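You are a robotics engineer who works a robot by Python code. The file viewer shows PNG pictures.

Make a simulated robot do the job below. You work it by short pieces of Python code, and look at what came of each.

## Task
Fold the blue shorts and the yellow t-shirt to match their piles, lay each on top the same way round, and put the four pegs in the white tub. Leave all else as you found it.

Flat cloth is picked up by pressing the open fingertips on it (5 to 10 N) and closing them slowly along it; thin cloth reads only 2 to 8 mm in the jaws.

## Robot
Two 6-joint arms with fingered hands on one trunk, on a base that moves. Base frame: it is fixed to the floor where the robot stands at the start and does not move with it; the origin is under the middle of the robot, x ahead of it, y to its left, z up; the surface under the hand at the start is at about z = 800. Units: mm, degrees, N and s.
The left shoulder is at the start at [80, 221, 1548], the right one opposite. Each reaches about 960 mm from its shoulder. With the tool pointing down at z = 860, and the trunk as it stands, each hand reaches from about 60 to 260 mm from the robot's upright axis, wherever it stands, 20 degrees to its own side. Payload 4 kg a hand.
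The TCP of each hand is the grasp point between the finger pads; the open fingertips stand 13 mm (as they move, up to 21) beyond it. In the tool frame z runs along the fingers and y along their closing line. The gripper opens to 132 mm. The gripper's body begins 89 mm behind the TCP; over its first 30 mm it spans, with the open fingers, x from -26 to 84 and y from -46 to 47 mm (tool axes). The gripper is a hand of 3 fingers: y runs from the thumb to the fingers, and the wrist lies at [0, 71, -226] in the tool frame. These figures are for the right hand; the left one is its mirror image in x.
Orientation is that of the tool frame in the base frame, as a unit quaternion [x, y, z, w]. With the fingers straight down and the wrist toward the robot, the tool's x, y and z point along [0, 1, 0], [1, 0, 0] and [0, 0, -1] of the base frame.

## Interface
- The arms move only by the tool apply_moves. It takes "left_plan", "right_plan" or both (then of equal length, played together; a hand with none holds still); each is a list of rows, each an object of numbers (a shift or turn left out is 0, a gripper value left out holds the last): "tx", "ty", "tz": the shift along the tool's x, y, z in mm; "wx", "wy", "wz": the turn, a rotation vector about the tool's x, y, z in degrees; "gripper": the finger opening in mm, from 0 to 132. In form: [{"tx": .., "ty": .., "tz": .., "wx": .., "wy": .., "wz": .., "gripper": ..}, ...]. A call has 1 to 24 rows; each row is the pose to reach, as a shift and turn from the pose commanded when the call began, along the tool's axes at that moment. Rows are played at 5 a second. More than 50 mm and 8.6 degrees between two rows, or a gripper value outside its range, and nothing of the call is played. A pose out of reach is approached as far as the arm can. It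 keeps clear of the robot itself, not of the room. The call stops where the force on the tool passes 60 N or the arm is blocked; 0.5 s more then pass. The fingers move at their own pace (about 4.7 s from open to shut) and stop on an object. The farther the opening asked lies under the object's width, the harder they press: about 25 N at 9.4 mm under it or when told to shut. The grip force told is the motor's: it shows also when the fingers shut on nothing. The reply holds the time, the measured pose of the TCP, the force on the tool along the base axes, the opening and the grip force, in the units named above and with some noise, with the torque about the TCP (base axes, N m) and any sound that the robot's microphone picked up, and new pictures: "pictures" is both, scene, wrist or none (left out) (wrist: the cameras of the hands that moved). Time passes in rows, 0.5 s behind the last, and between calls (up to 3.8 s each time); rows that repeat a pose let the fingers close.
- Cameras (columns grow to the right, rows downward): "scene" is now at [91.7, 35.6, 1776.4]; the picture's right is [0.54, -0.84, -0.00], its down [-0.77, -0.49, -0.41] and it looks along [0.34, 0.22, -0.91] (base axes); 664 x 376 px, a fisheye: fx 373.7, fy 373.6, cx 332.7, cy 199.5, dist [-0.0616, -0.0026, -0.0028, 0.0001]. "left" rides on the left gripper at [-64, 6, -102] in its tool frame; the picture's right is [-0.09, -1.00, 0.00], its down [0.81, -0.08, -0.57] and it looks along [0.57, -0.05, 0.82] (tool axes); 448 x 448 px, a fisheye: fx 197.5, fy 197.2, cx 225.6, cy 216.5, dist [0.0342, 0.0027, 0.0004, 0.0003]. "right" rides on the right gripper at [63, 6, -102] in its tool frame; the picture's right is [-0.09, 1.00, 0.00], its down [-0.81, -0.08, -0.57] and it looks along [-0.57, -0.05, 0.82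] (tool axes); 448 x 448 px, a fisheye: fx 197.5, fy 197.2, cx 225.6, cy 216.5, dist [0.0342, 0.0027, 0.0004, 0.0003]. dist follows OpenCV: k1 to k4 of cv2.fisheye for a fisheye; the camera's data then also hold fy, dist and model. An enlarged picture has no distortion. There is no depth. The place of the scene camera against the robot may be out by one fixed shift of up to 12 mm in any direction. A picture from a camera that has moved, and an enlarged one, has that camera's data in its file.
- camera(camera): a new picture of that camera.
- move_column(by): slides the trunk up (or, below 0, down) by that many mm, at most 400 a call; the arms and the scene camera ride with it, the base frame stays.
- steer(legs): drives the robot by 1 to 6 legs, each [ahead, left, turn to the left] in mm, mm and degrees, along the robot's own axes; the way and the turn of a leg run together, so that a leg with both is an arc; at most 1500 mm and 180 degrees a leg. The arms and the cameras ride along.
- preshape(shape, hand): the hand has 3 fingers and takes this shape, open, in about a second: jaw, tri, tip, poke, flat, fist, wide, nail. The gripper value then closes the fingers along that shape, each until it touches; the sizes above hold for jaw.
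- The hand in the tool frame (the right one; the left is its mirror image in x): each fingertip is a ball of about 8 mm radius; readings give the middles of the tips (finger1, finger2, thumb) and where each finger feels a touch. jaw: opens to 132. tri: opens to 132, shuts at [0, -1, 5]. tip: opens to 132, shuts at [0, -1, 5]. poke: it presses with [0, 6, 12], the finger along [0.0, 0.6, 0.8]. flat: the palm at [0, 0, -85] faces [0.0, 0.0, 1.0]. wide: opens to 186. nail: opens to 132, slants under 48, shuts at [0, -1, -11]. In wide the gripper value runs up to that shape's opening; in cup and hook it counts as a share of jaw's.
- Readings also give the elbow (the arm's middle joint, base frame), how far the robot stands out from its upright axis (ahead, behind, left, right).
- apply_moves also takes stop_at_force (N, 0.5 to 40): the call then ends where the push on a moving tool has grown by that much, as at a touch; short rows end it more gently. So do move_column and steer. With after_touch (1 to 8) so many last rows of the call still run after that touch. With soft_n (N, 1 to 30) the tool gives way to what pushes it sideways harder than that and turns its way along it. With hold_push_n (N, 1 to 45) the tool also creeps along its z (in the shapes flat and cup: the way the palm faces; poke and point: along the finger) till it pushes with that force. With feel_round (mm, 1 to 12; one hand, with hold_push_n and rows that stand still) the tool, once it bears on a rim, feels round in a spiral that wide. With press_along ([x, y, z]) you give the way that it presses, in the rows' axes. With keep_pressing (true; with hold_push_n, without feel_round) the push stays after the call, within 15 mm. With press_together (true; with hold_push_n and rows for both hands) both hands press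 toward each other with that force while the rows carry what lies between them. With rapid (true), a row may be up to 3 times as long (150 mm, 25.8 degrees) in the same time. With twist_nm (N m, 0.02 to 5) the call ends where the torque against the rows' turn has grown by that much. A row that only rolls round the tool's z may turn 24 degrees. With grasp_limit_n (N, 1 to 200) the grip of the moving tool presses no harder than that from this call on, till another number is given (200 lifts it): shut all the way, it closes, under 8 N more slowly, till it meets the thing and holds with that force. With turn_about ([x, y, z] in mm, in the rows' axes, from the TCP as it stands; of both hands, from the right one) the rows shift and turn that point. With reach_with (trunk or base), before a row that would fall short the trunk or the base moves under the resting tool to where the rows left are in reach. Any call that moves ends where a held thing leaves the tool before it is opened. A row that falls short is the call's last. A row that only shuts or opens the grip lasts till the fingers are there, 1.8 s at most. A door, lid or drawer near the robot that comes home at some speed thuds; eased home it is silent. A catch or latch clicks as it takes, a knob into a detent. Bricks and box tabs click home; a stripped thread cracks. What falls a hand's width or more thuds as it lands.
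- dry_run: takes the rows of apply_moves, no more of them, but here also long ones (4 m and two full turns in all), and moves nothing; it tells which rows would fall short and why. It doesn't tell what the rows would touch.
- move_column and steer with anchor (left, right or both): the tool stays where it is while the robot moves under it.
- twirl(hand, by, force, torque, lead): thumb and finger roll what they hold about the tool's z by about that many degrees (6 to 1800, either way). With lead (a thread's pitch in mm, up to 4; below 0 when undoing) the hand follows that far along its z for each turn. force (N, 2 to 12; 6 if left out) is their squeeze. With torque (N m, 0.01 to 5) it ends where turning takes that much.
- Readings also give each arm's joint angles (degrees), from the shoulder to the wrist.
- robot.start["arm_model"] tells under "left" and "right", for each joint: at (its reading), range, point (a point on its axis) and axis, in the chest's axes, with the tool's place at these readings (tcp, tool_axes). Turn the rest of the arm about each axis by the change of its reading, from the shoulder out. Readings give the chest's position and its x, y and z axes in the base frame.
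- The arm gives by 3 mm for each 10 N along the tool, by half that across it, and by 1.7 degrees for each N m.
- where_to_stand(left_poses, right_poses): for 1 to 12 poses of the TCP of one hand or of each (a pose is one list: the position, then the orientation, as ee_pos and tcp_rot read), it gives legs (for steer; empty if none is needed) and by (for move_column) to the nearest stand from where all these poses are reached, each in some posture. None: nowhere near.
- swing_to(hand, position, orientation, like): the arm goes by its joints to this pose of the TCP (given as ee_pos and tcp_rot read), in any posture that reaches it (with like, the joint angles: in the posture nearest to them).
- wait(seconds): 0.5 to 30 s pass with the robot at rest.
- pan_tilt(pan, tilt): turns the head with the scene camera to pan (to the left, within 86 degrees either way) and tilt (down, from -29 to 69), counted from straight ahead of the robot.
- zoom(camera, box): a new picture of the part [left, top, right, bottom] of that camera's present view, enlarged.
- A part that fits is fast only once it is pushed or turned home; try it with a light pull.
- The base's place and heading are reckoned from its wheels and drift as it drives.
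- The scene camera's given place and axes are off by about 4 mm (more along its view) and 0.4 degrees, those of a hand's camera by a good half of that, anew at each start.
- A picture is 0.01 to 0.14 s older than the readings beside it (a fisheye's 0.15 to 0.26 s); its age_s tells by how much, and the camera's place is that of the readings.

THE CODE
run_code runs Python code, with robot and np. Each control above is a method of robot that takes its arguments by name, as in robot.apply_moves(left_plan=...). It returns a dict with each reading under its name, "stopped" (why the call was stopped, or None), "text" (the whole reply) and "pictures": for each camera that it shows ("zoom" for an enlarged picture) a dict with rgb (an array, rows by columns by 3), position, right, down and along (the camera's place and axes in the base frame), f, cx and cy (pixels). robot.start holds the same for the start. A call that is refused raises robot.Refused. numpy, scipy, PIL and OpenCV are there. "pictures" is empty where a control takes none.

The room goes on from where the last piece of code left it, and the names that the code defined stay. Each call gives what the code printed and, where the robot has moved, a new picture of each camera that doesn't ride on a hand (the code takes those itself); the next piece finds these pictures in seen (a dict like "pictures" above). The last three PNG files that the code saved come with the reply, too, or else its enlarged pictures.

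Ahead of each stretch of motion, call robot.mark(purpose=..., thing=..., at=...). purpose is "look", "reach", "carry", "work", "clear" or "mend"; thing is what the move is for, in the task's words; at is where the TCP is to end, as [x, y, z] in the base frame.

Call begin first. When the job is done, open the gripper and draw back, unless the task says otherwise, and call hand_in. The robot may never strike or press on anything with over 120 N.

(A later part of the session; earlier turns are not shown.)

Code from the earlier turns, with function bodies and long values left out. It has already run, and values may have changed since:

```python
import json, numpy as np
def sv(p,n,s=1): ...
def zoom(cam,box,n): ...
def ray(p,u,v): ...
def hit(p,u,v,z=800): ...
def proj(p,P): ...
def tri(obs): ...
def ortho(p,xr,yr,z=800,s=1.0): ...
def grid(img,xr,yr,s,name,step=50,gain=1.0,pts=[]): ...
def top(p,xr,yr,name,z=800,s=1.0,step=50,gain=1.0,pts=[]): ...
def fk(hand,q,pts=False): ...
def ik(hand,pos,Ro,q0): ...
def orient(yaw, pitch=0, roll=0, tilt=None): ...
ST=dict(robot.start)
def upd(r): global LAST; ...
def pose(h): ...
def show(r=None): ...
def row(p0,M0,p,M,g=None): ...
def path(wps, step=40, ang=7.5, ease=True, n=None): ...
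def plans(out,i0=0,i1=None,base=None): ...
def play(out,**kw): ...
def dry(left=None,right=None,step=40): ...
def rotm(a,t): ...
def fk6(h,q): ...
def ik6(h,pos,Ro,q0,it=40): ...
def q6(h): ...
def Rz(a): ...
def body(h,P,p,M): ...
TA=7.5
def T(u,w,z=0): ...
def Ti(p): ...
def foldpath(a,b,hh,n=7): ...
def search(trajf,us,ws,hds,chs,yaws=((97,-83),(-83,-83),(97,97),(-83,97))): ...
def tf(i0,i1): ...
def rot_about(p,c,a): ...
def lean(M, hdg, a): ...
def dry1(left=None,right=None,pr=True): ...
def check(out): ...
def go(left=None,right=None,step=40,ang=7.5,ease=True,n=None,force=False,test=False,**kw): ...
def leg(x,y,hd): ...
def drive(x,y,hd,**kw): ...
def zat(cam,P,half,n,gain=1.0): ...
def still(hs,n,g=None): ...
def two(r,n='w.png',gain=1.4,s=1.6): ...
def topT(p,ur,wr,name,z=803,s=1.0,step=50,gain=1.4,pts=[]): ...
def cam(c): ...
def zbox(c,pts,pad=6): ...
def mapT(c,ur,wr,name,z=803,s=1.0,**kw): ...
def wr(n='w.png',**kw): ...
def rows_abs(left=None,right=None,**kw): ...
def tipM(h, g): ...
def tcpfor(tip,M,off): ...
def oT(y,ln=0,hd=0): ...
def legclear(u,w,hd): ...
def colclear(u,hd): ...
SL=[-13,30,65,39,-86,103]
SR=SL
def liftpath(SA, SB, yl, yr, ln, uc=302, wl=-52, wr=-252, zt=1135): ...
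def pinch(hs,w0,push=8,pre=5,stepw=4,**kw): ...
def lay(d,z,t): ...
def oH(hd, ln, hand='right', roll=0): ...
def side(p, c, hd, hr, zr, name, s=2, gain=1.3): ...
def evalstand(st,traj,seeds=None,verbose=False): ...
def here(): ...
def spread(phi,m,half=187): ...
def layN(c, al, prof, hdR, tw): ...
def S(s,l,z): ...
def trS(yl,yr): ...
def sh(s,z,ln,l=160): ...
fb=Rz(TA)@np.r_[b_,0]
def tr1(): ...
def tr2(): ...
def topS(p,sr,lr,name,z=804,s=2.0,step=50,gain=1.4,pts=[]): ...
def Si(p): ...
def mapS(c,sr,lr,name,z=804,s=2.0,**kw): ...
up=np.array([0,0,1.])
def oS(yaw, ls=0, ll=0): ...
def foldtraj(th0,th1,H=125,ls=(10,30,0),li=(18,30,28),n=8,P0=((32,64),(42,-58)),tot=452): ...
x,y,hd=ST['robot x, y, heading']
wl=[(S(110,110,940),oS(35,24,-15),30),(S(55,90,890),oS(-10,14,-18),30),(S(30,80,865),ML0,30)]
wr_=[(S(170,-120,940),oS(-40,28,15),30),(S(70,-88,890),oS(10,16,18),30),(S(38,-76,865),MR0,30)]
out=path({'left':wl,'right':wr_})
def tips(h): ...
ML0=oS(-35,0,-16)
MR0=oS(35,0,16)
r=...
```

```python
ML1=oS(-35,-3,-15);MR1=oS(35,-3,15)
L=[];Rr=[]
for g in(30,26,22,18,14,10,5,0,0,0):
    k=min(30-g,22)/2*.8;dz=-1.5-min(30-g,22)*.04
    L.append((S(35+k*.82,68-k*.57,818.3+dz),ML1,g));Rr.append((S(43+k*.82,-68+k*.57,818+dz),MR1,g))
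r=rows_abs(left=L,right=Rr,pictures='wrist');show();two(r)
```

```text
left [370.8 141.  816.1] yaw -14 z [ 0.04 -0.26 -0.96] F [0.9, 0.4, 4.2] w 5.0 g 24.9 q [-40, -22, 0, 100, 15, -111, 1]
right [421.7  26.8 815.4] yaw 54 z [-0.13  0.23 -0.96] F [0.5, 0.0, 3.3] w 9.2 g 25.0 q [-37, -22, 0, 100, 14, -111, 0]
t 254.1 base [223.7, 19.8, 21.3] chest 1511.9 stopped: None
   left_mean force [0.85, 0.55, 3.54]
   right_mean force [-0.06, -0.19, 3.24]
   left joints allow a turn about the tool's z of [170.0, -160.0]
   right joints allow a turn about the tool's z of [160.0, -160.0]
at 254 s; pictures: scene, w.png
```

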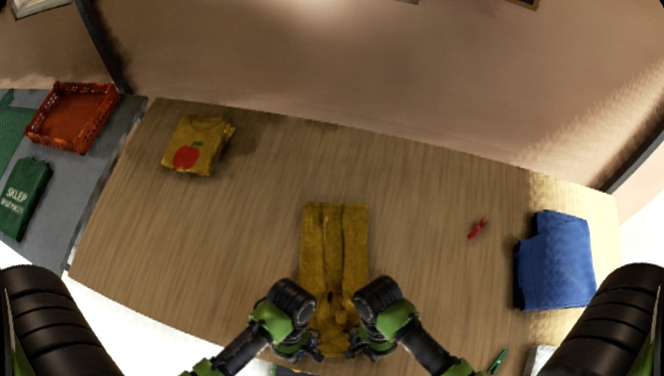

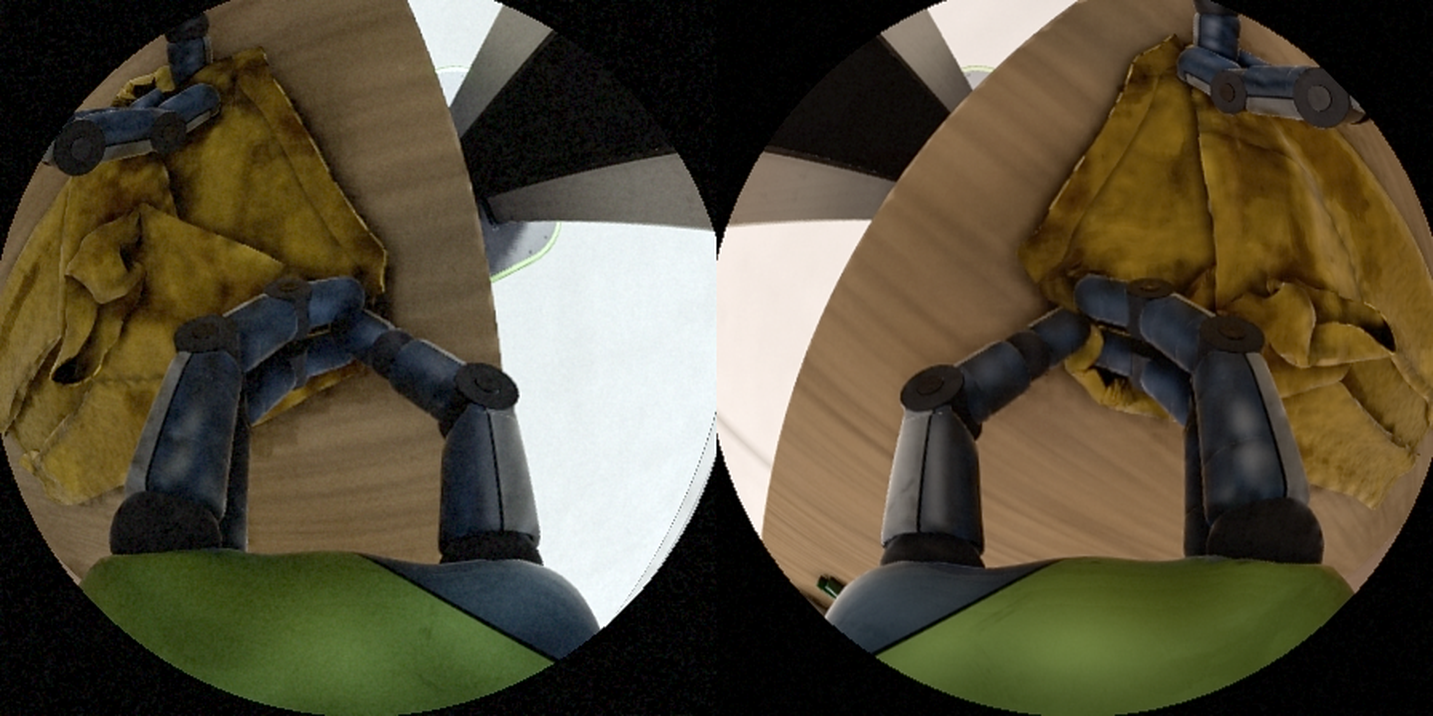

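```python
pl,Ml=pose('left');pr,Mr=pose('right')
zat('left',pl,55,'z1.png',1.7);zat('right',pl,45,'z2.png',1.7);zat('right',pr,55,'z3.png',1.7);print(ST['left_fingertips'],ST.get('left_touch'),r['text'].count('touch'))
```

```text
[[-11.9, 3.0, 2.0], [13.0, 4.0, 1.4], [-0.5, -0.7, -0.8]] [None, None, [5.0, -26.5, 14.3]] 0
at 254 s; pictures: z1.png, z2.png, z3.png
```

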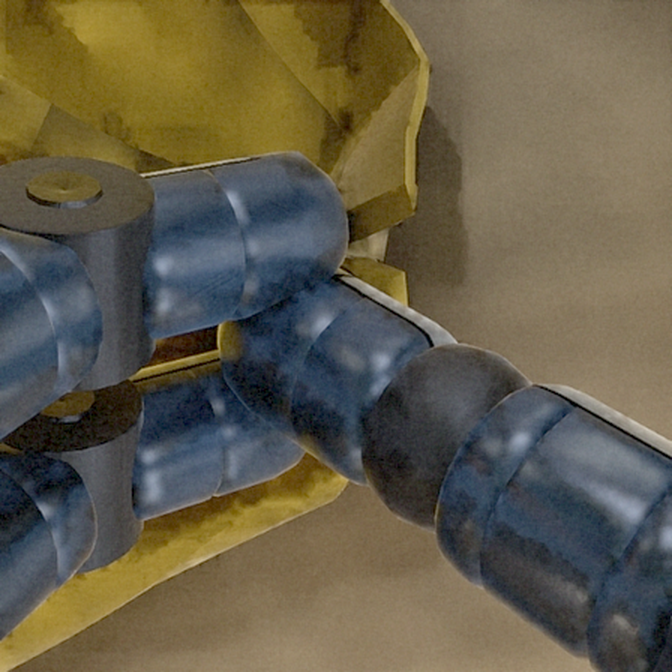

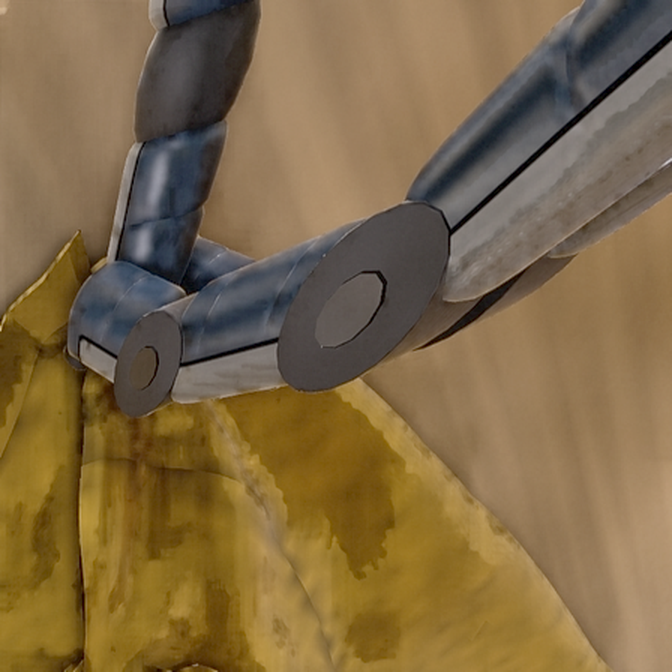

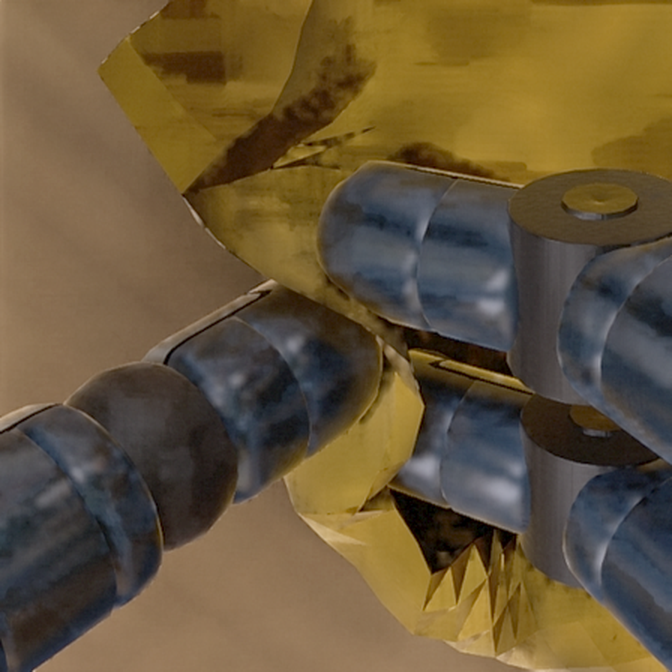

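```python
robot.mark(purpose='mend',thing='yellow t-shirt',at=S(44,68,817).tolist())
ML2=oS(-48,-2,-10);MR2=oS(35,4,23)
x,y,hd=ST['robot x, y, heading']
print(evalstand((x,y,hd,ST['chest position'][2]),{'left':[(S(44,68,830),ML2),(S(44,68,816),ML2)],'right':[(pr,MR2)]*2},verbose=True))
L=[(pl+up*10,oS(-37,0,-14),14),(S(44,66,832),oS(-42,0,-12),26),(S(44,68,832),oS(-47,0,-11),38),(S(44,68,830),ML2,38),(S(44,68,828),ML2,38)]
Rr=[(pr+up*2,oS(35,0,18),None),(pr+up*3,oS(35,2,21),None)]+[(pr+up*3,MR2,None)]*3
r=rows_abs(left=L,right=Rr,pictures='wrist');show();two(r);print(tips('left'))
mapS('left',(-30,160),(-20,140),'a.png',z=808,s=4,step=20);
```

```text
0 left [ -47.  -21.  103.    6. -113.   -4.] 16.5 elbow [   6.  295. -363.]
0 right [ -35.  -28.  104.   15. -100.   -6.] 0.1 elbow [ -40. -302. -350.]
1 left [ -47.  -21.  100.    6. -113.   -4.] 1.4 elbow [   9.  292. -364.]
1 right [ -35.  -28.  104.   15. -100.   -6.] 0.1 elbow [ -40. -302. -350.]
(16.5, 36, 108, 0)
left [369.4 146.6 828. ] yaw -27 z [ 0.03 -0.18 -0.98] F [0.5, 0.3, 0.2] w 38.0 g 0.1 q [-47, -21, 0, 102, 6, -115, -4]
right [422.2  26.5 817.4] yaw 53 z [-0.08  0.39 -0.92] F [0.9, 0.3, -0.3] w 8.9 g 25.0 q [-34, -28, 0, 104, 14, -100, -6]
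t 255.4 base [223.7, 19.8, 21.3] chest 1511.9 stopped: None
   left joints allow a turn about the tool's z of [160.0, -170.0]
   right joints allow a turn about the tool's z of [180.0, -170.0]
[array([ 52.7,  39.5, 827.9]), array([ 70.3,  54.6, 824.2]), array([ 25.1,  87.4, 821.1])]
at 256 s; pictures: scene, w.png, a.png
```

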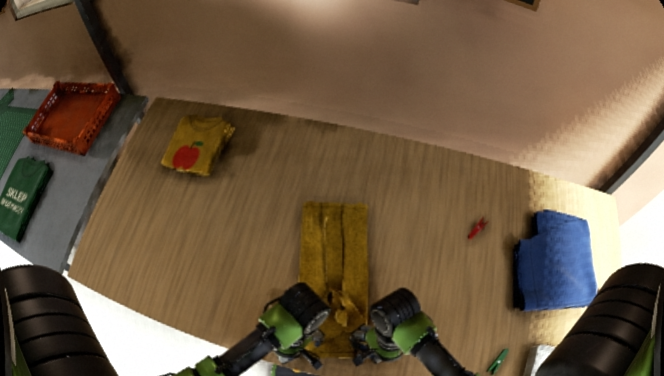

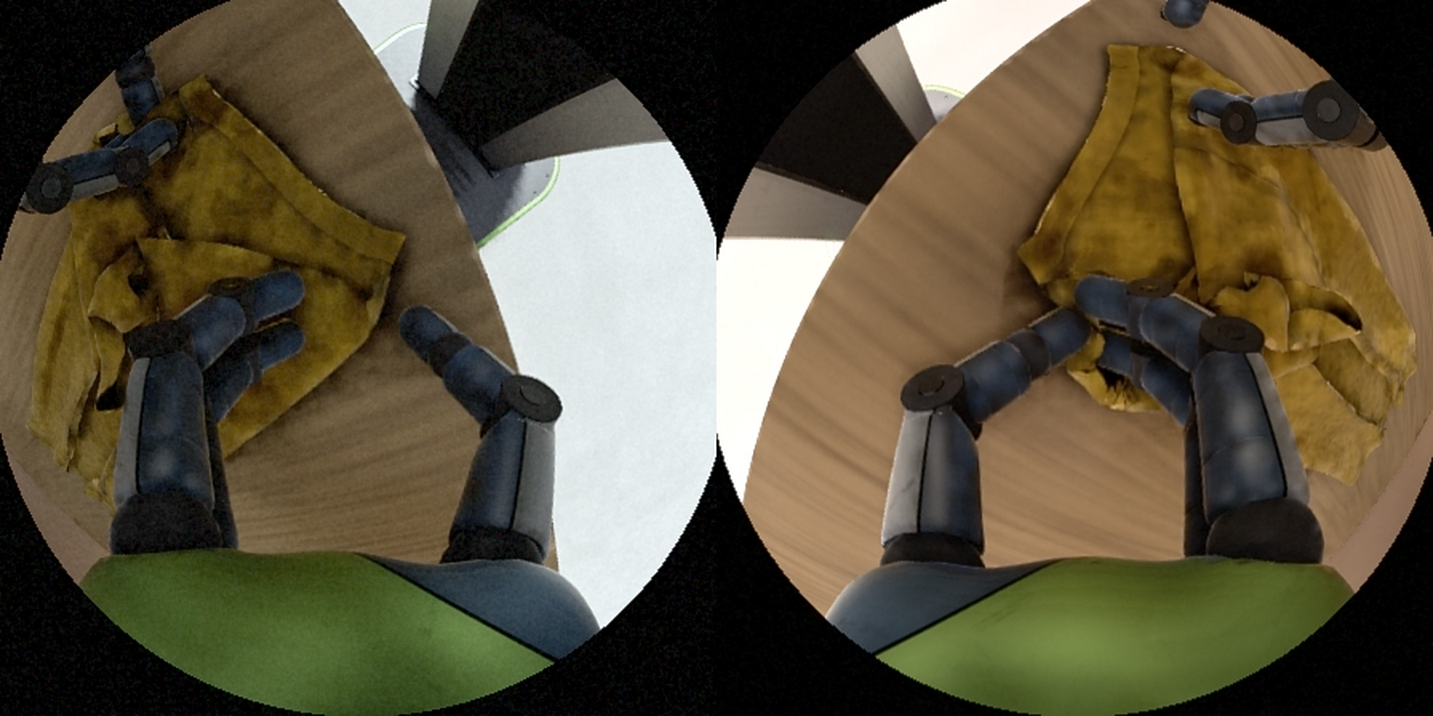

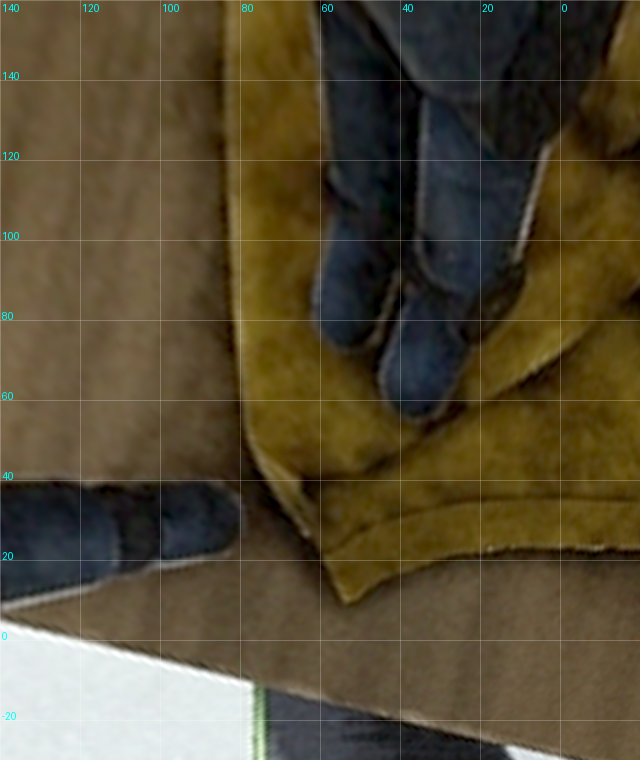

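```python
r=rows_abs(left=[(S(48,64,822),ML2,38),(S(48,64,817),ML2,38)])
gs=[38,38,38,34,30,26,22,18,14,10,5,0,0,0]
r=upd(robot.apply_moves(left_plan=[{'ty':min(38-g,28)/2*.5,'gripper':float(g)} for g in gs],hold_push_n=8,pictures='wrist'));show()
pl,Ml=pose('left');print(tips('left'));wr();zat('left',pl,55,'z1.png',1.7);
```

```text
left [381.3 140.8 814.2] yaw -27 z [ 0.03 -0.17 -0.99] F [1.2, 1.8, 9.6] w 11.9 g 25.4 q [-48, -19, 0, 98, 6, -114, -3]
right [422.1  26.4 817.4] yaw 53 z [-0.08  0.39 -0.92] F [0.6, 0.3, -0.6] w 8.9 g 24.6 q [-34, -28, 0, 104, 14, -100, -6]
t 260.9 base [223.7, 19.8, 21.3] chest 1512.0 stopped: None
   left_mean force [1.09, 0.82, 6.56]
   right_mean force [0.72, 0.31, -0.67]
   left joints allow a turn about the tool's z of [160.0, -170.0]
[array([ 48.5,  45.1, 814.3]), array([ 67.5,  60.1, 811.9]), array([ 49.5,  62.6, 813.4])]
at 261 s; pictures: scene, w.png, z1.png
```

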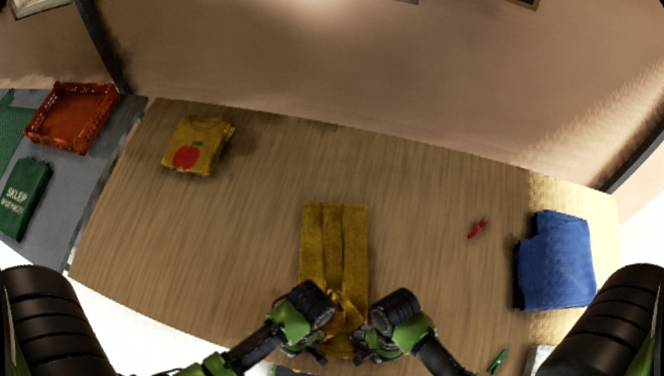

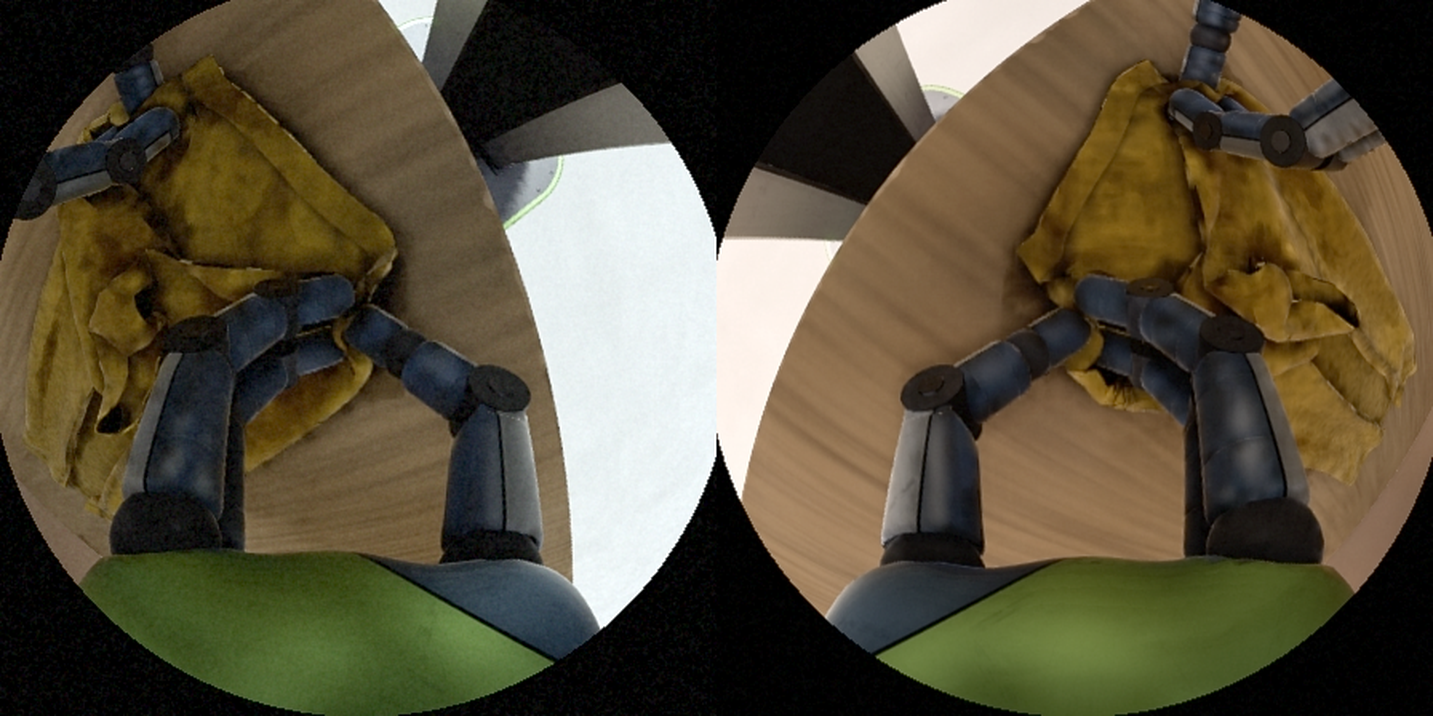

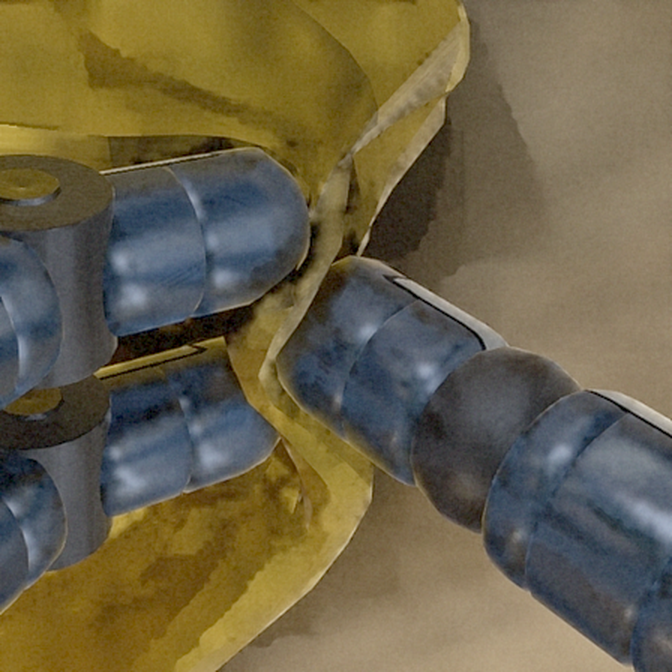

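```python
robot.mark(purpose='work',thing='yellow t-shirt',at=S(408,62,834).tolist())
way=[(66,842,.04,10,16),(105,885,.15,24,25),(170,925,.33,30,28),(240,940,.52,30,28),(315,922,.75,22,29),(368,884,.92,10,30)]
wl=[(S(s,58+5*t,z),oS(-48+106*t,ls,-li),None) for s,z,t,ls,li in way]
wr_=[(S(s-2,-63+4*t,z),oS(35-90*t,ls,max(li,24)),None) for s,z,t,ls,li in way]
out=path({'left':wl,'right':wr_},step=25)
print(len(out['left']),evalstand((x,y,hd,ST['chest position'][2]),{h:out[h][::2] for h in out}))
if go(left=wl,right=wr_,step=25,test=True):
    r=go(left=wl,right=wr_,step=25,pictures='wrist');show();two(r)
    mapS('scene',(100,560),(-220,220),'a.png',z=812,s=1.8);
```

```text
19 (0.3, 32, 55, 2)
19 rows every row is in reach
left [673.6 256.1 880.5] yaw 66 z [ 0.33 -0.41 -0.85] F [0.5, 0.8, 1.0] w 7.6 g 11.8 q [-1, 10, 0, 70, 58, -103, 40]
right [715.1 140.5 883.3] yaw -24 z [-0.02  0.53 -0.85] F [0.6, 1.5, -1.2] w 8.6 g 24.4 q [1, 9, 0, 72, 57, -104, 40]
t 265.2 base [223.7, 19.8, 21.3] chest 1511.9 stopped: None
   left joints allow a turn about the tool's z of [220.0, -120.0]
   right joints allow a turn about the tool's z of [120.0, -220.0]
at 266 s; pictures: scene, w.png, a.png
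```

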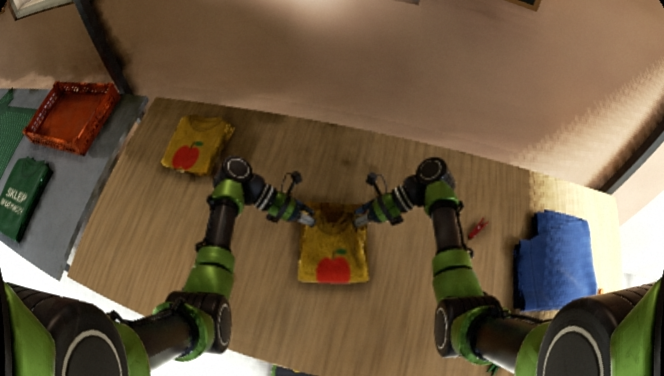

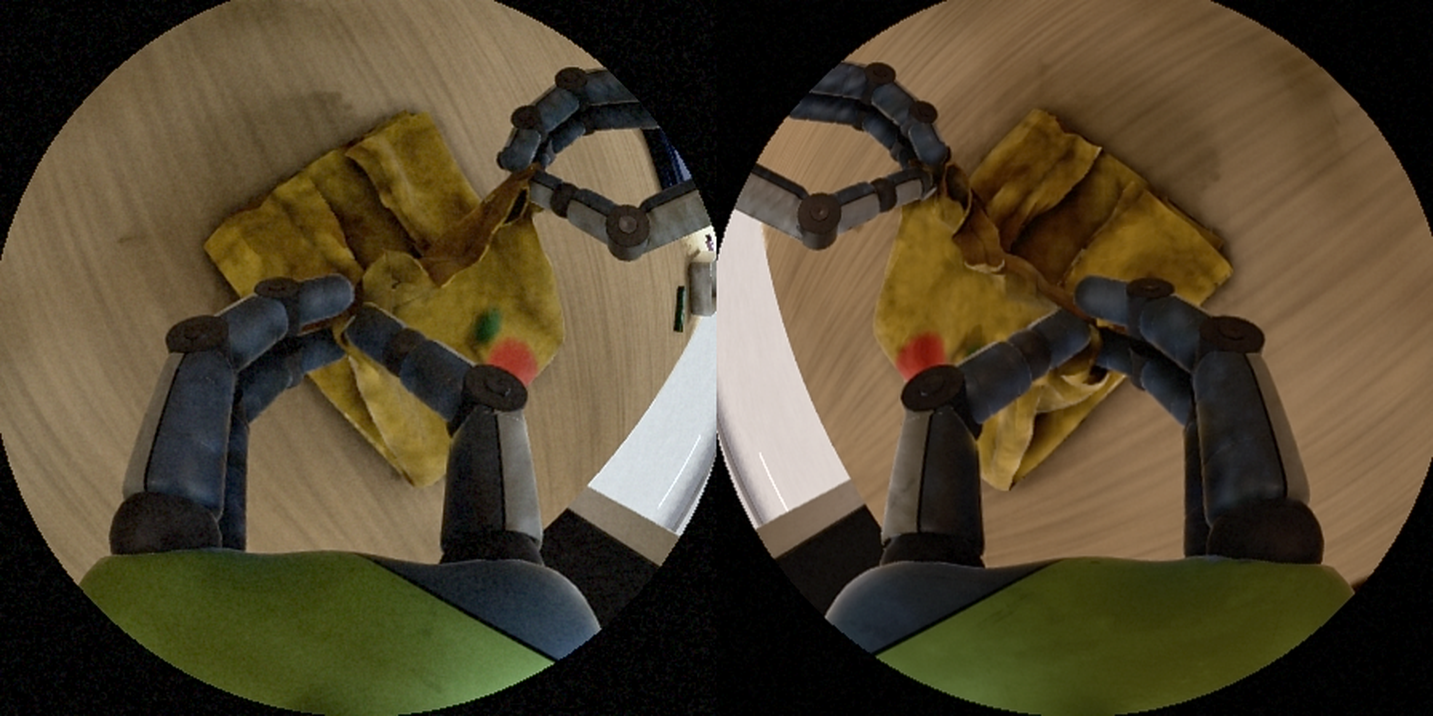

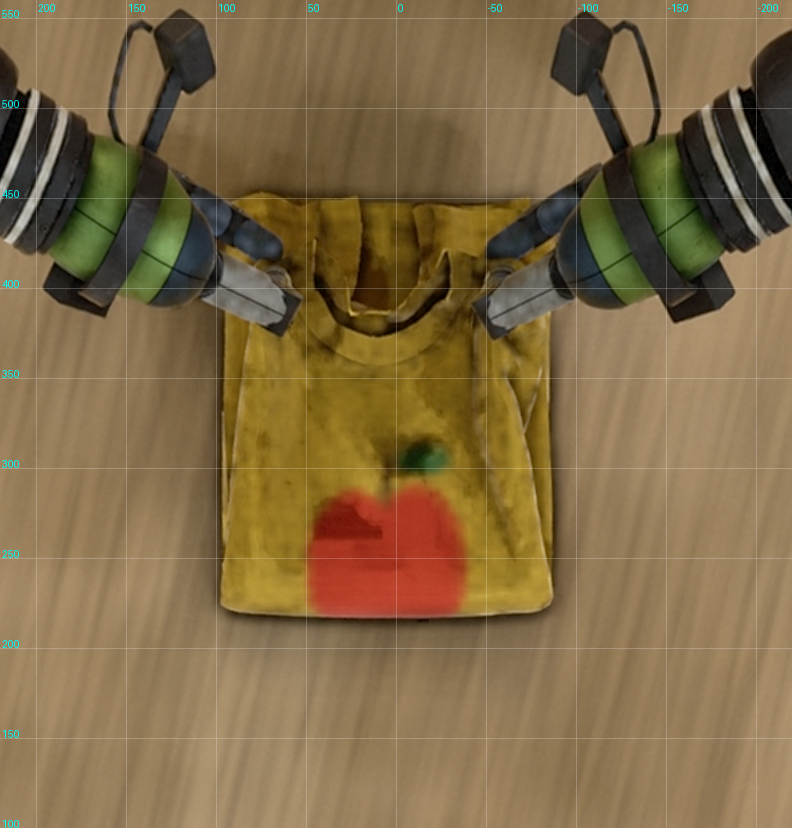

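```python
mapT('scene',(430,730),(470,750),'b.png',z=843,s=2.6,step=20);
mapS('scene',(190,490),(-140,140),'a.png',z=826,s=2.6,step=20);print(tips('left'),tips('right'),ST['left_grasp_force'])
zat('left',pose('left')[0],55,'z1.png',1.7);
```

```text
[array([381.5,  61.7, 880.9]), array([364.1,  74. , 869.7]), array([362. ,  58.2, 881.2])] [array([378.7, -54. , 885.1]), array([362.7, -69.2, 872.6]), array([361.8, -56.7, 885.8])] 11.8
at 266 s; pictures: b.png, a.png, z1.png
```

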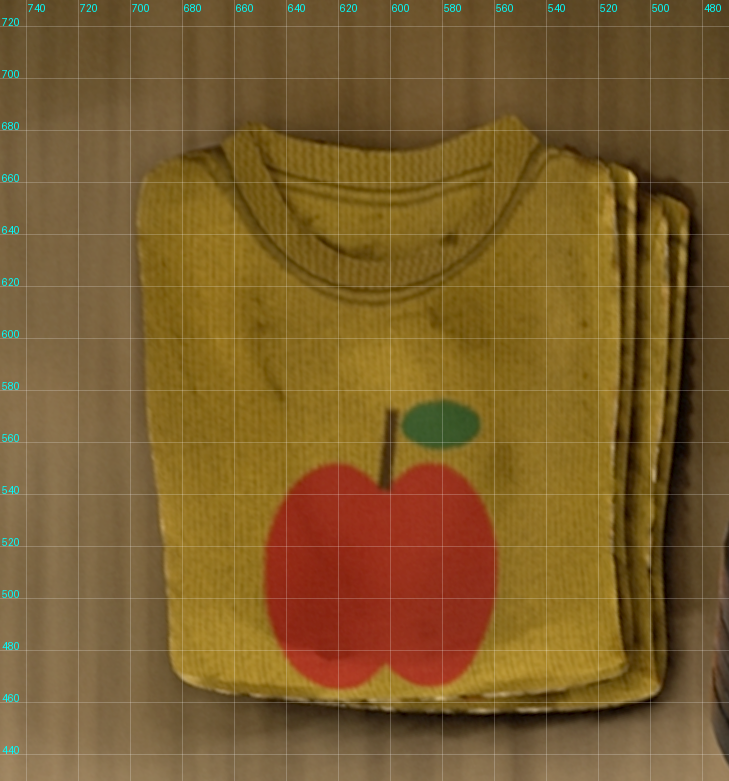

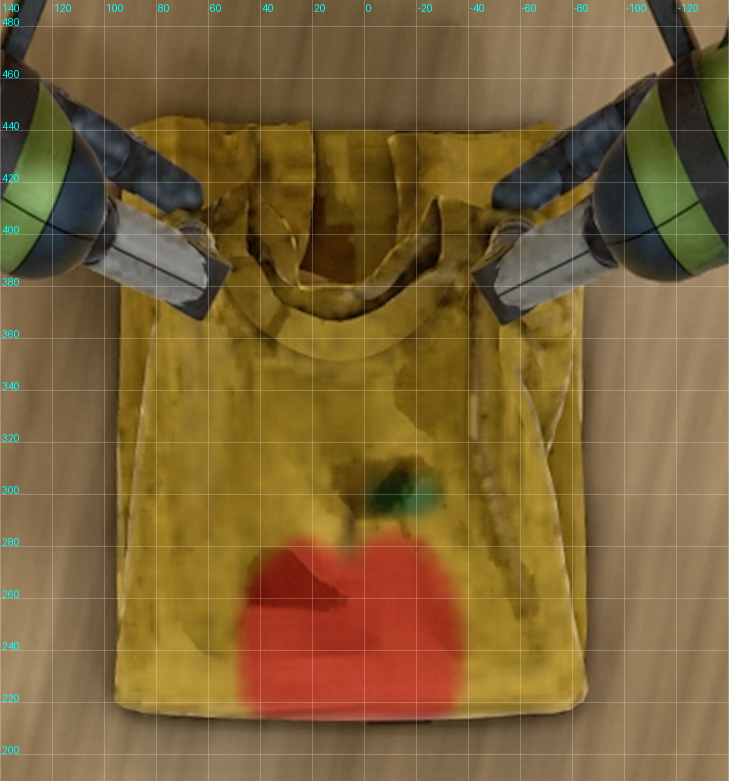

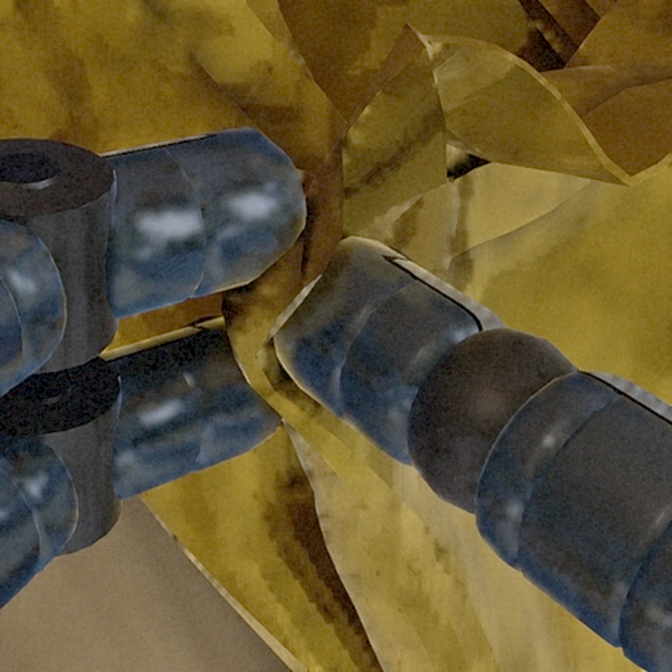

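```python
wl=[(S(390,69,874),oS(55,6,-30),0),(S(405,72,858),oS(58,2,-30),0)]
wr_=[(S(389,-65,874),oS(-52,6,30),0),(S(404,-68,858),oS(-55,2,30),0)]
if go(left=wl,right=wr_,step=12,test=True):
    r=go(left=wl,right=wr_,step=12,pictures='wrist');show();two(r)
    mapS('scene',(190,490),(-140,140),'a.png',z=826,s=2.6,step=20);
```

```text
6 rows every row is in reach
left [706.9 277.1 857.9] yaw 75 z [ 0.21 -0.46 -0.86] F [0.2, 0.5, 0.8] w 7.6 g 11.5 q [1, 24, 0, 44, 60, -100, 43]
right [754.4 145.3 857.6] yaw -31 z [-0.14  0.48 -0.87] F [0.3, 1.5, -1.5] w 8.6 g 25.3 q [2, 23, 0, 47, 58, -102, 41]
t 268.6 base [223.7, 19.8, 21.3] chest 1511.9 stopped: None
   left joints allow a turn about the tool's z of [230.0, -110.0]
   right joints allow a turn about the tool's z of [120.0, -230.0]
at 269 s; pictures: scene, w.png, a.png
```

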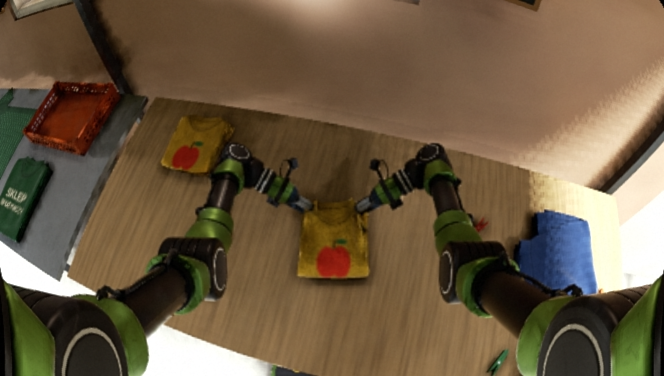

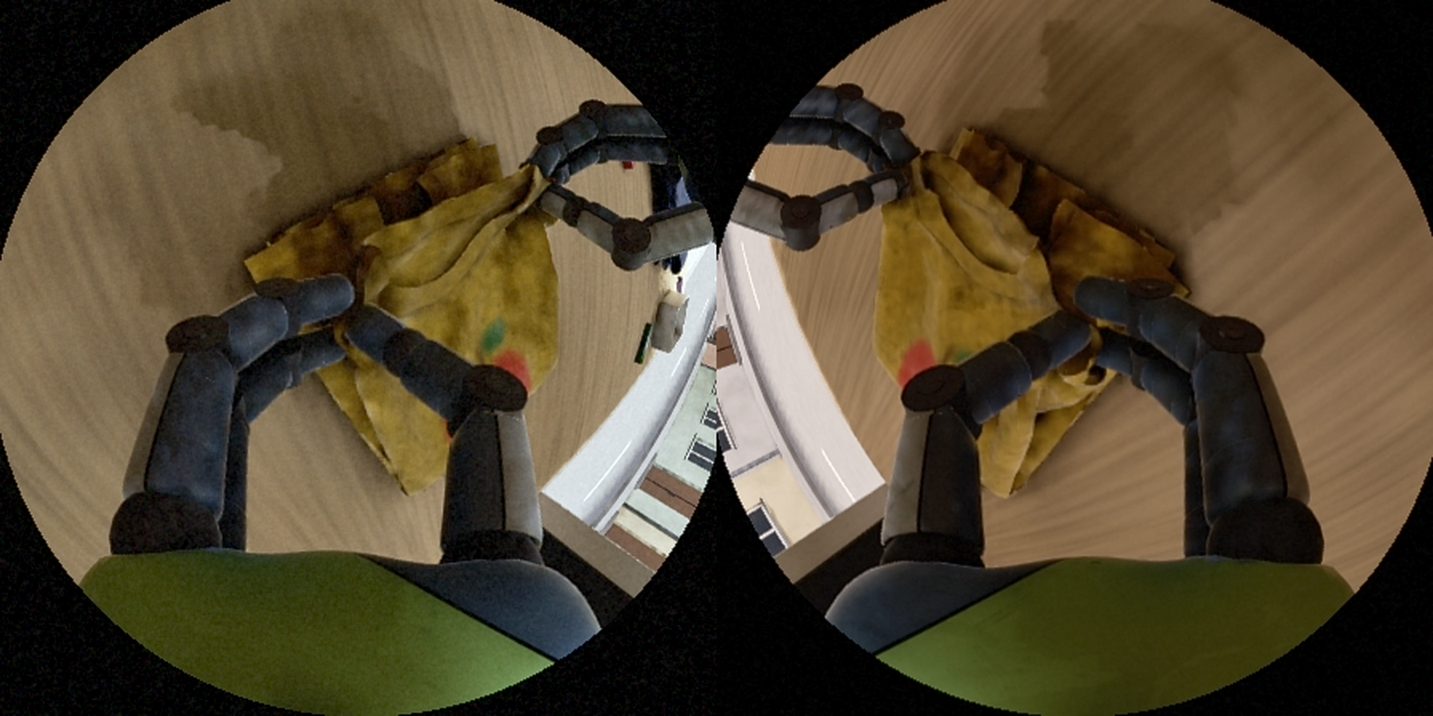

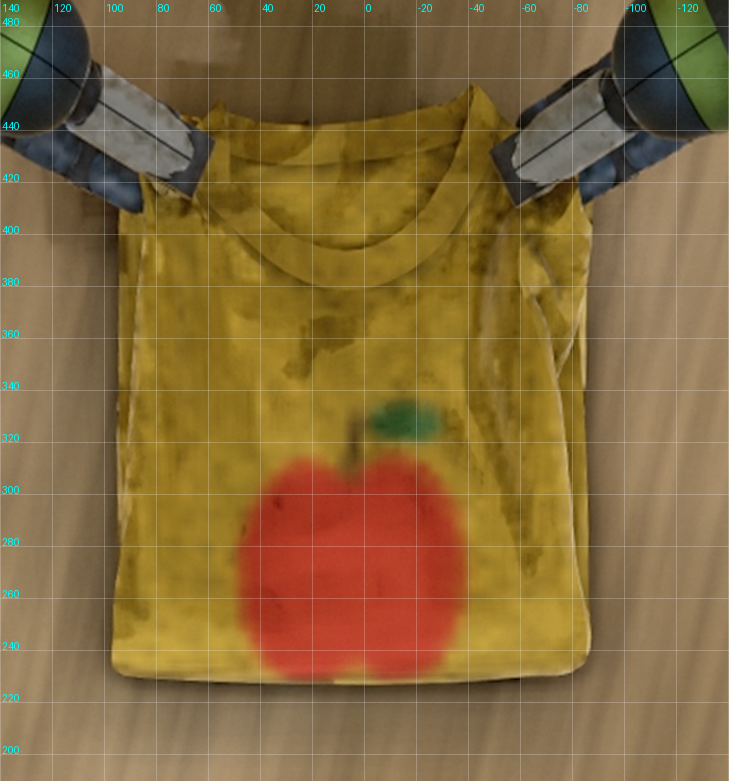

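```python
ML=oS(58,0,-30);MR=oS(-55,0,30)
a=S(409,73,839);b=S(407,-69,839)
L=[(S(408,73,848),ML,0),(a,ML,0)];Rr=[(S(406,-69,848),MR,0),(b,MR,0)]
nl=ML[:,1]*[1,1,0];nl/=np.linalg.norm(nl);nr=MR[:,1]*[1,1,0];nr/=np.linalg.norm(nr)
for g,bk,o in((16,1,2),(22,4,5),(28,10,9),(34,22,13),(40,42,14)):
    L.append((a-ML[:,2]*bk+nl*o,ML,g));Rr.append((b-MR[:,2]*bk+nr*o,MR,g))
r=rows_abs(left=L,right=Rr,pictures='wrist');show();two(r)
mapS('scene',(190,490),(-140,140),'a.png',z=822,s=2.6,step=20);
```

```text
left [705.8 312.3 875.8] yaw 75 z [ 0.17 -0.47 -0.87] F [0.6, 0.4, 0.4] w 40.3 g 0.1 q [4, 27, 0, 43, 58, -105, 43]
right [776.6 118.2 875.7] yaw -30 z [-0.18  0.47 -0.87] F [1.1, 2.1, -0.8] w 39.3 g 0.1 q [6, 26, 0, 44, 57, -107, 41]
t 270.5 base [223.7, 19.8, 21.3] chest 1511.9 stopped: None
   left joints allow a turn about the tool's z of [230.0, -110.0]
   right joints allow a turn about the tool's z of [120.0, -220.0]
at 271 s; pictures: scene, w.png, a.png
```

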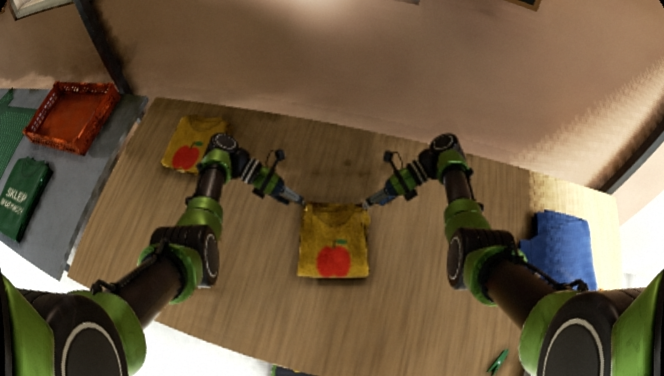

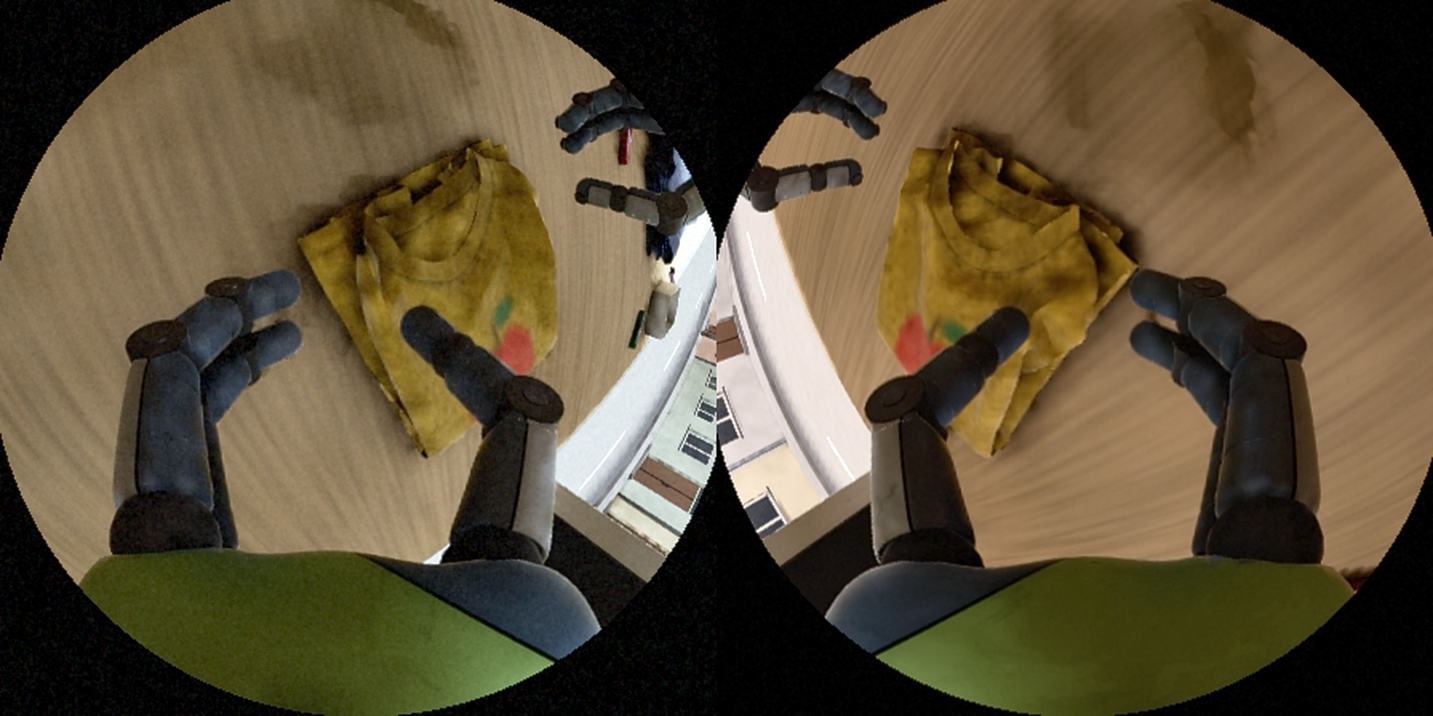

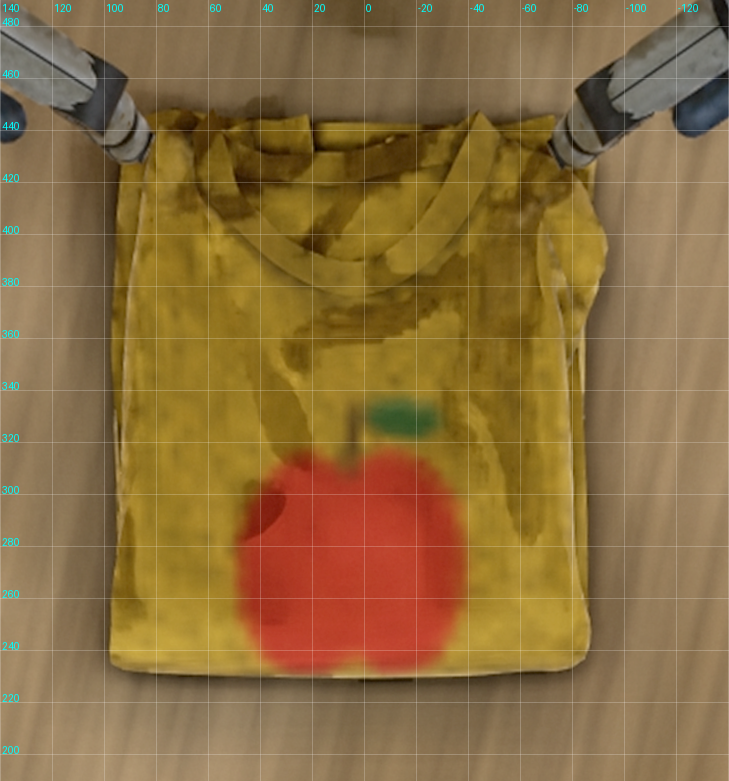

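```python
mapS('left',(300,480),(-20,140),'a.png',z=808,s=4,step=20);mapS('right',(300,480),(-140,20),'b.png',z=808,s=4,step=20);
for u in(-100,-70,-40):
  for w in(480,520,560,600):
    print(u,w,[legclear(u,w,h_) for h_ in(0,5,10)],colclear(u,5),end=' | ')
  print()
def oP(yaw,lu=0,lw=0): return oT(yaw,np.hypot(lu,lw),np.degrees(np.arctan2(lw,lu)))
tr={h:[(T(u,600+sg*66,z),oP(sg*90,lu,-sg*20)) for u,z,lu in((400,1030,15),(500,1000,15),(580,940,15),(635,875,12),(640,865,10))] for h,sg in(('left',1),('right',-1))}
for u,w,h_ in((-70,520,5),(-50,520,5),(-70,560,3),(-50,560,3),(-30,540,5)):
    p=T(u,w);print(u,w,h_,[ (ch,evalstand((p[0],p[1],h_+TA,ch),tr,seeds={'left':SL,'right':SR})) for ch in(1400,1450,1480,1512)])
```

```text
-100 480 [126, 114, 104] 153 | -100 520 [86, 74, 65] 153 | -100 560 [46, 35, 26] 153 | -100 600 [6, -5, -12] 153 | 
-70 480 [125, 112, 101] 123 | -70 520 [85, 72, 61] 123 | -70 560 [45, 32, 21] 123 | -70 600 [5, -8, -19] 123 | 
-40 480 [125, 114, 102] 93 | -40 520 [85, 75, 62] 93 | -40 560 [45, 35, 22] 93 | -40 600 [5, -5, -17] 93 | 
-70 520 5 [(1400, (0.5, 62, 64, 7)), (1450, (15.7, 62, 65, 0)), (1480, (20.9, 62, 66, -8)), (1512, (40.5, 62, 67, -6))]
-50 520 5 [(1400, (0.4, 62, 64, 6)), (1450, (0.5, 62, 67, 7)), (1480, (16.3, 62, 66, 0)), (1512, (20.1, 62, 66, 14))]
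-70 560 3 [(1400, (0.4, 62, 66, 11)), (1450, (6.8, 62, 66, -6)), (1480, (9.4, 62, 66, 7)), (1512, (31.8, 62, 66, -8))]
-50 560 3 [(1400, (0.3, 62, 65, 10)), (1450, (0.4, 62, 66, 14)), (1480, (7.7, 62, 65, -6)), (1512, (35.0, 62, 65, 3))]
-30 540 5 [(1400, (0.5, 62, 67, 8)), (1450, (0.4, 62, 65, 12)), (1480, (0.5, 62, 65, 8)), (1512, (18.1, 62, 65, -2))]
at 271 s; pictures: a.png, b.png
```

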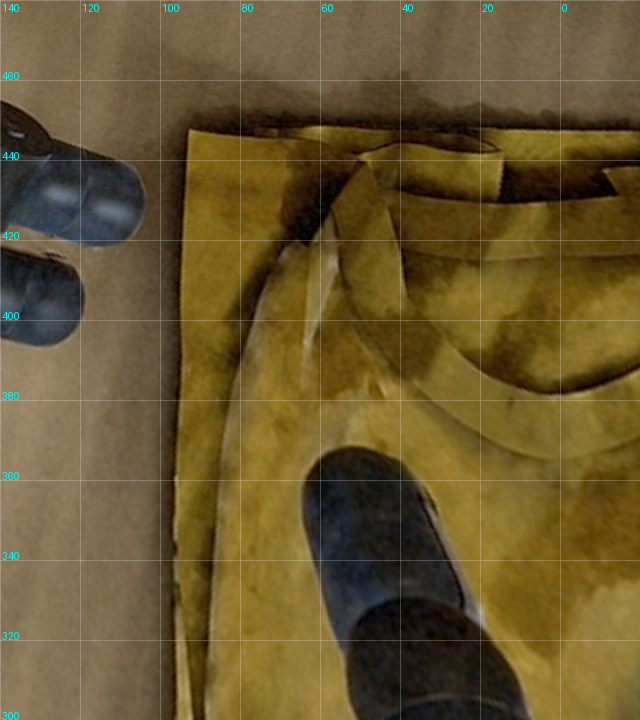

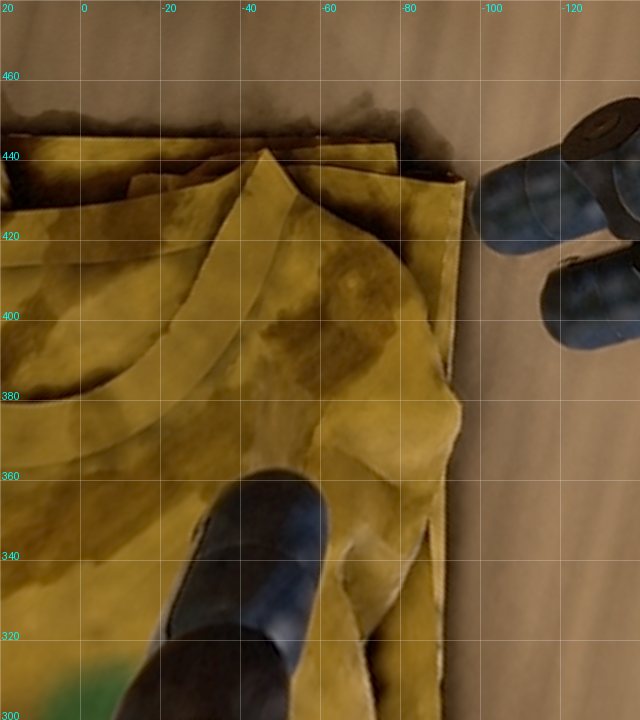

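```python
robot.mark(purpose='reach',thing='yellow t-shirt',at=S(400,78,822).tolist())
def astride(sg,lf,g,al,zf=811,s=400,ls=0,tz=4.5):
    # pose with the outer fingertips' middles at l=lf, height zf
    M=oS(sg*90,ls,-sg*al);return (S(s,lf,zf)-M@np.array([0,g/2+8,tz]),M,g)
A=astride(1,107,44,13,zf=811.5);B=astride(-1,-105,39,14,zf=811.5)
wl=[(A[0]+up*32+fb*6,oS(80,0,-18),44),A];wr_=[(B[0]+up*32-fb*6,oS(-80,0,18),39),B]
if go(left=wl,right=wr_,step=16,ang=6,test=True):
    r=go(left=wl,right=wr_,step=16,ang=6,pictures='wrist');show();two(r);print(tips('left'),tips('right'))
```

```text
8 rows every row is in reach
left [699.2 281.6 822.5] yaw 110 z [ 0.08 -0.21 -0.97] F [0.5, 0.4, 1.5] w 43.9 g 0.0 q [-4, 16, 0, 57, 55, -78, 78]
right [754.7 133.5 822.3] yaw -70 z [-0.08  0.23 -0.97] F [0.5, 0.6, 0.2] w 38.3 g 0.1 q [-1, 15, 0, 58, 56, -79, 77]
t 272.7 base [223.7, 19.8, 21.3] chest 1511.9 stopped: None
   left joints allow a turn about the tool's z of [270.0, -70.0]
   right joints allow a turn about the tool's z of [70.0, -270.0]
[array([412. , 107.2, 811.5]), array([387.7, 107.3, 810.8]), array([399.9,  47.9, 825.8])] [array([ 411.6, -105.3,  810.3]), array([ 387.9, -105.7,  810.4]), array([401.6, -51.4, 824.7])]
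at 273 s; pictures: scene, w.png
```

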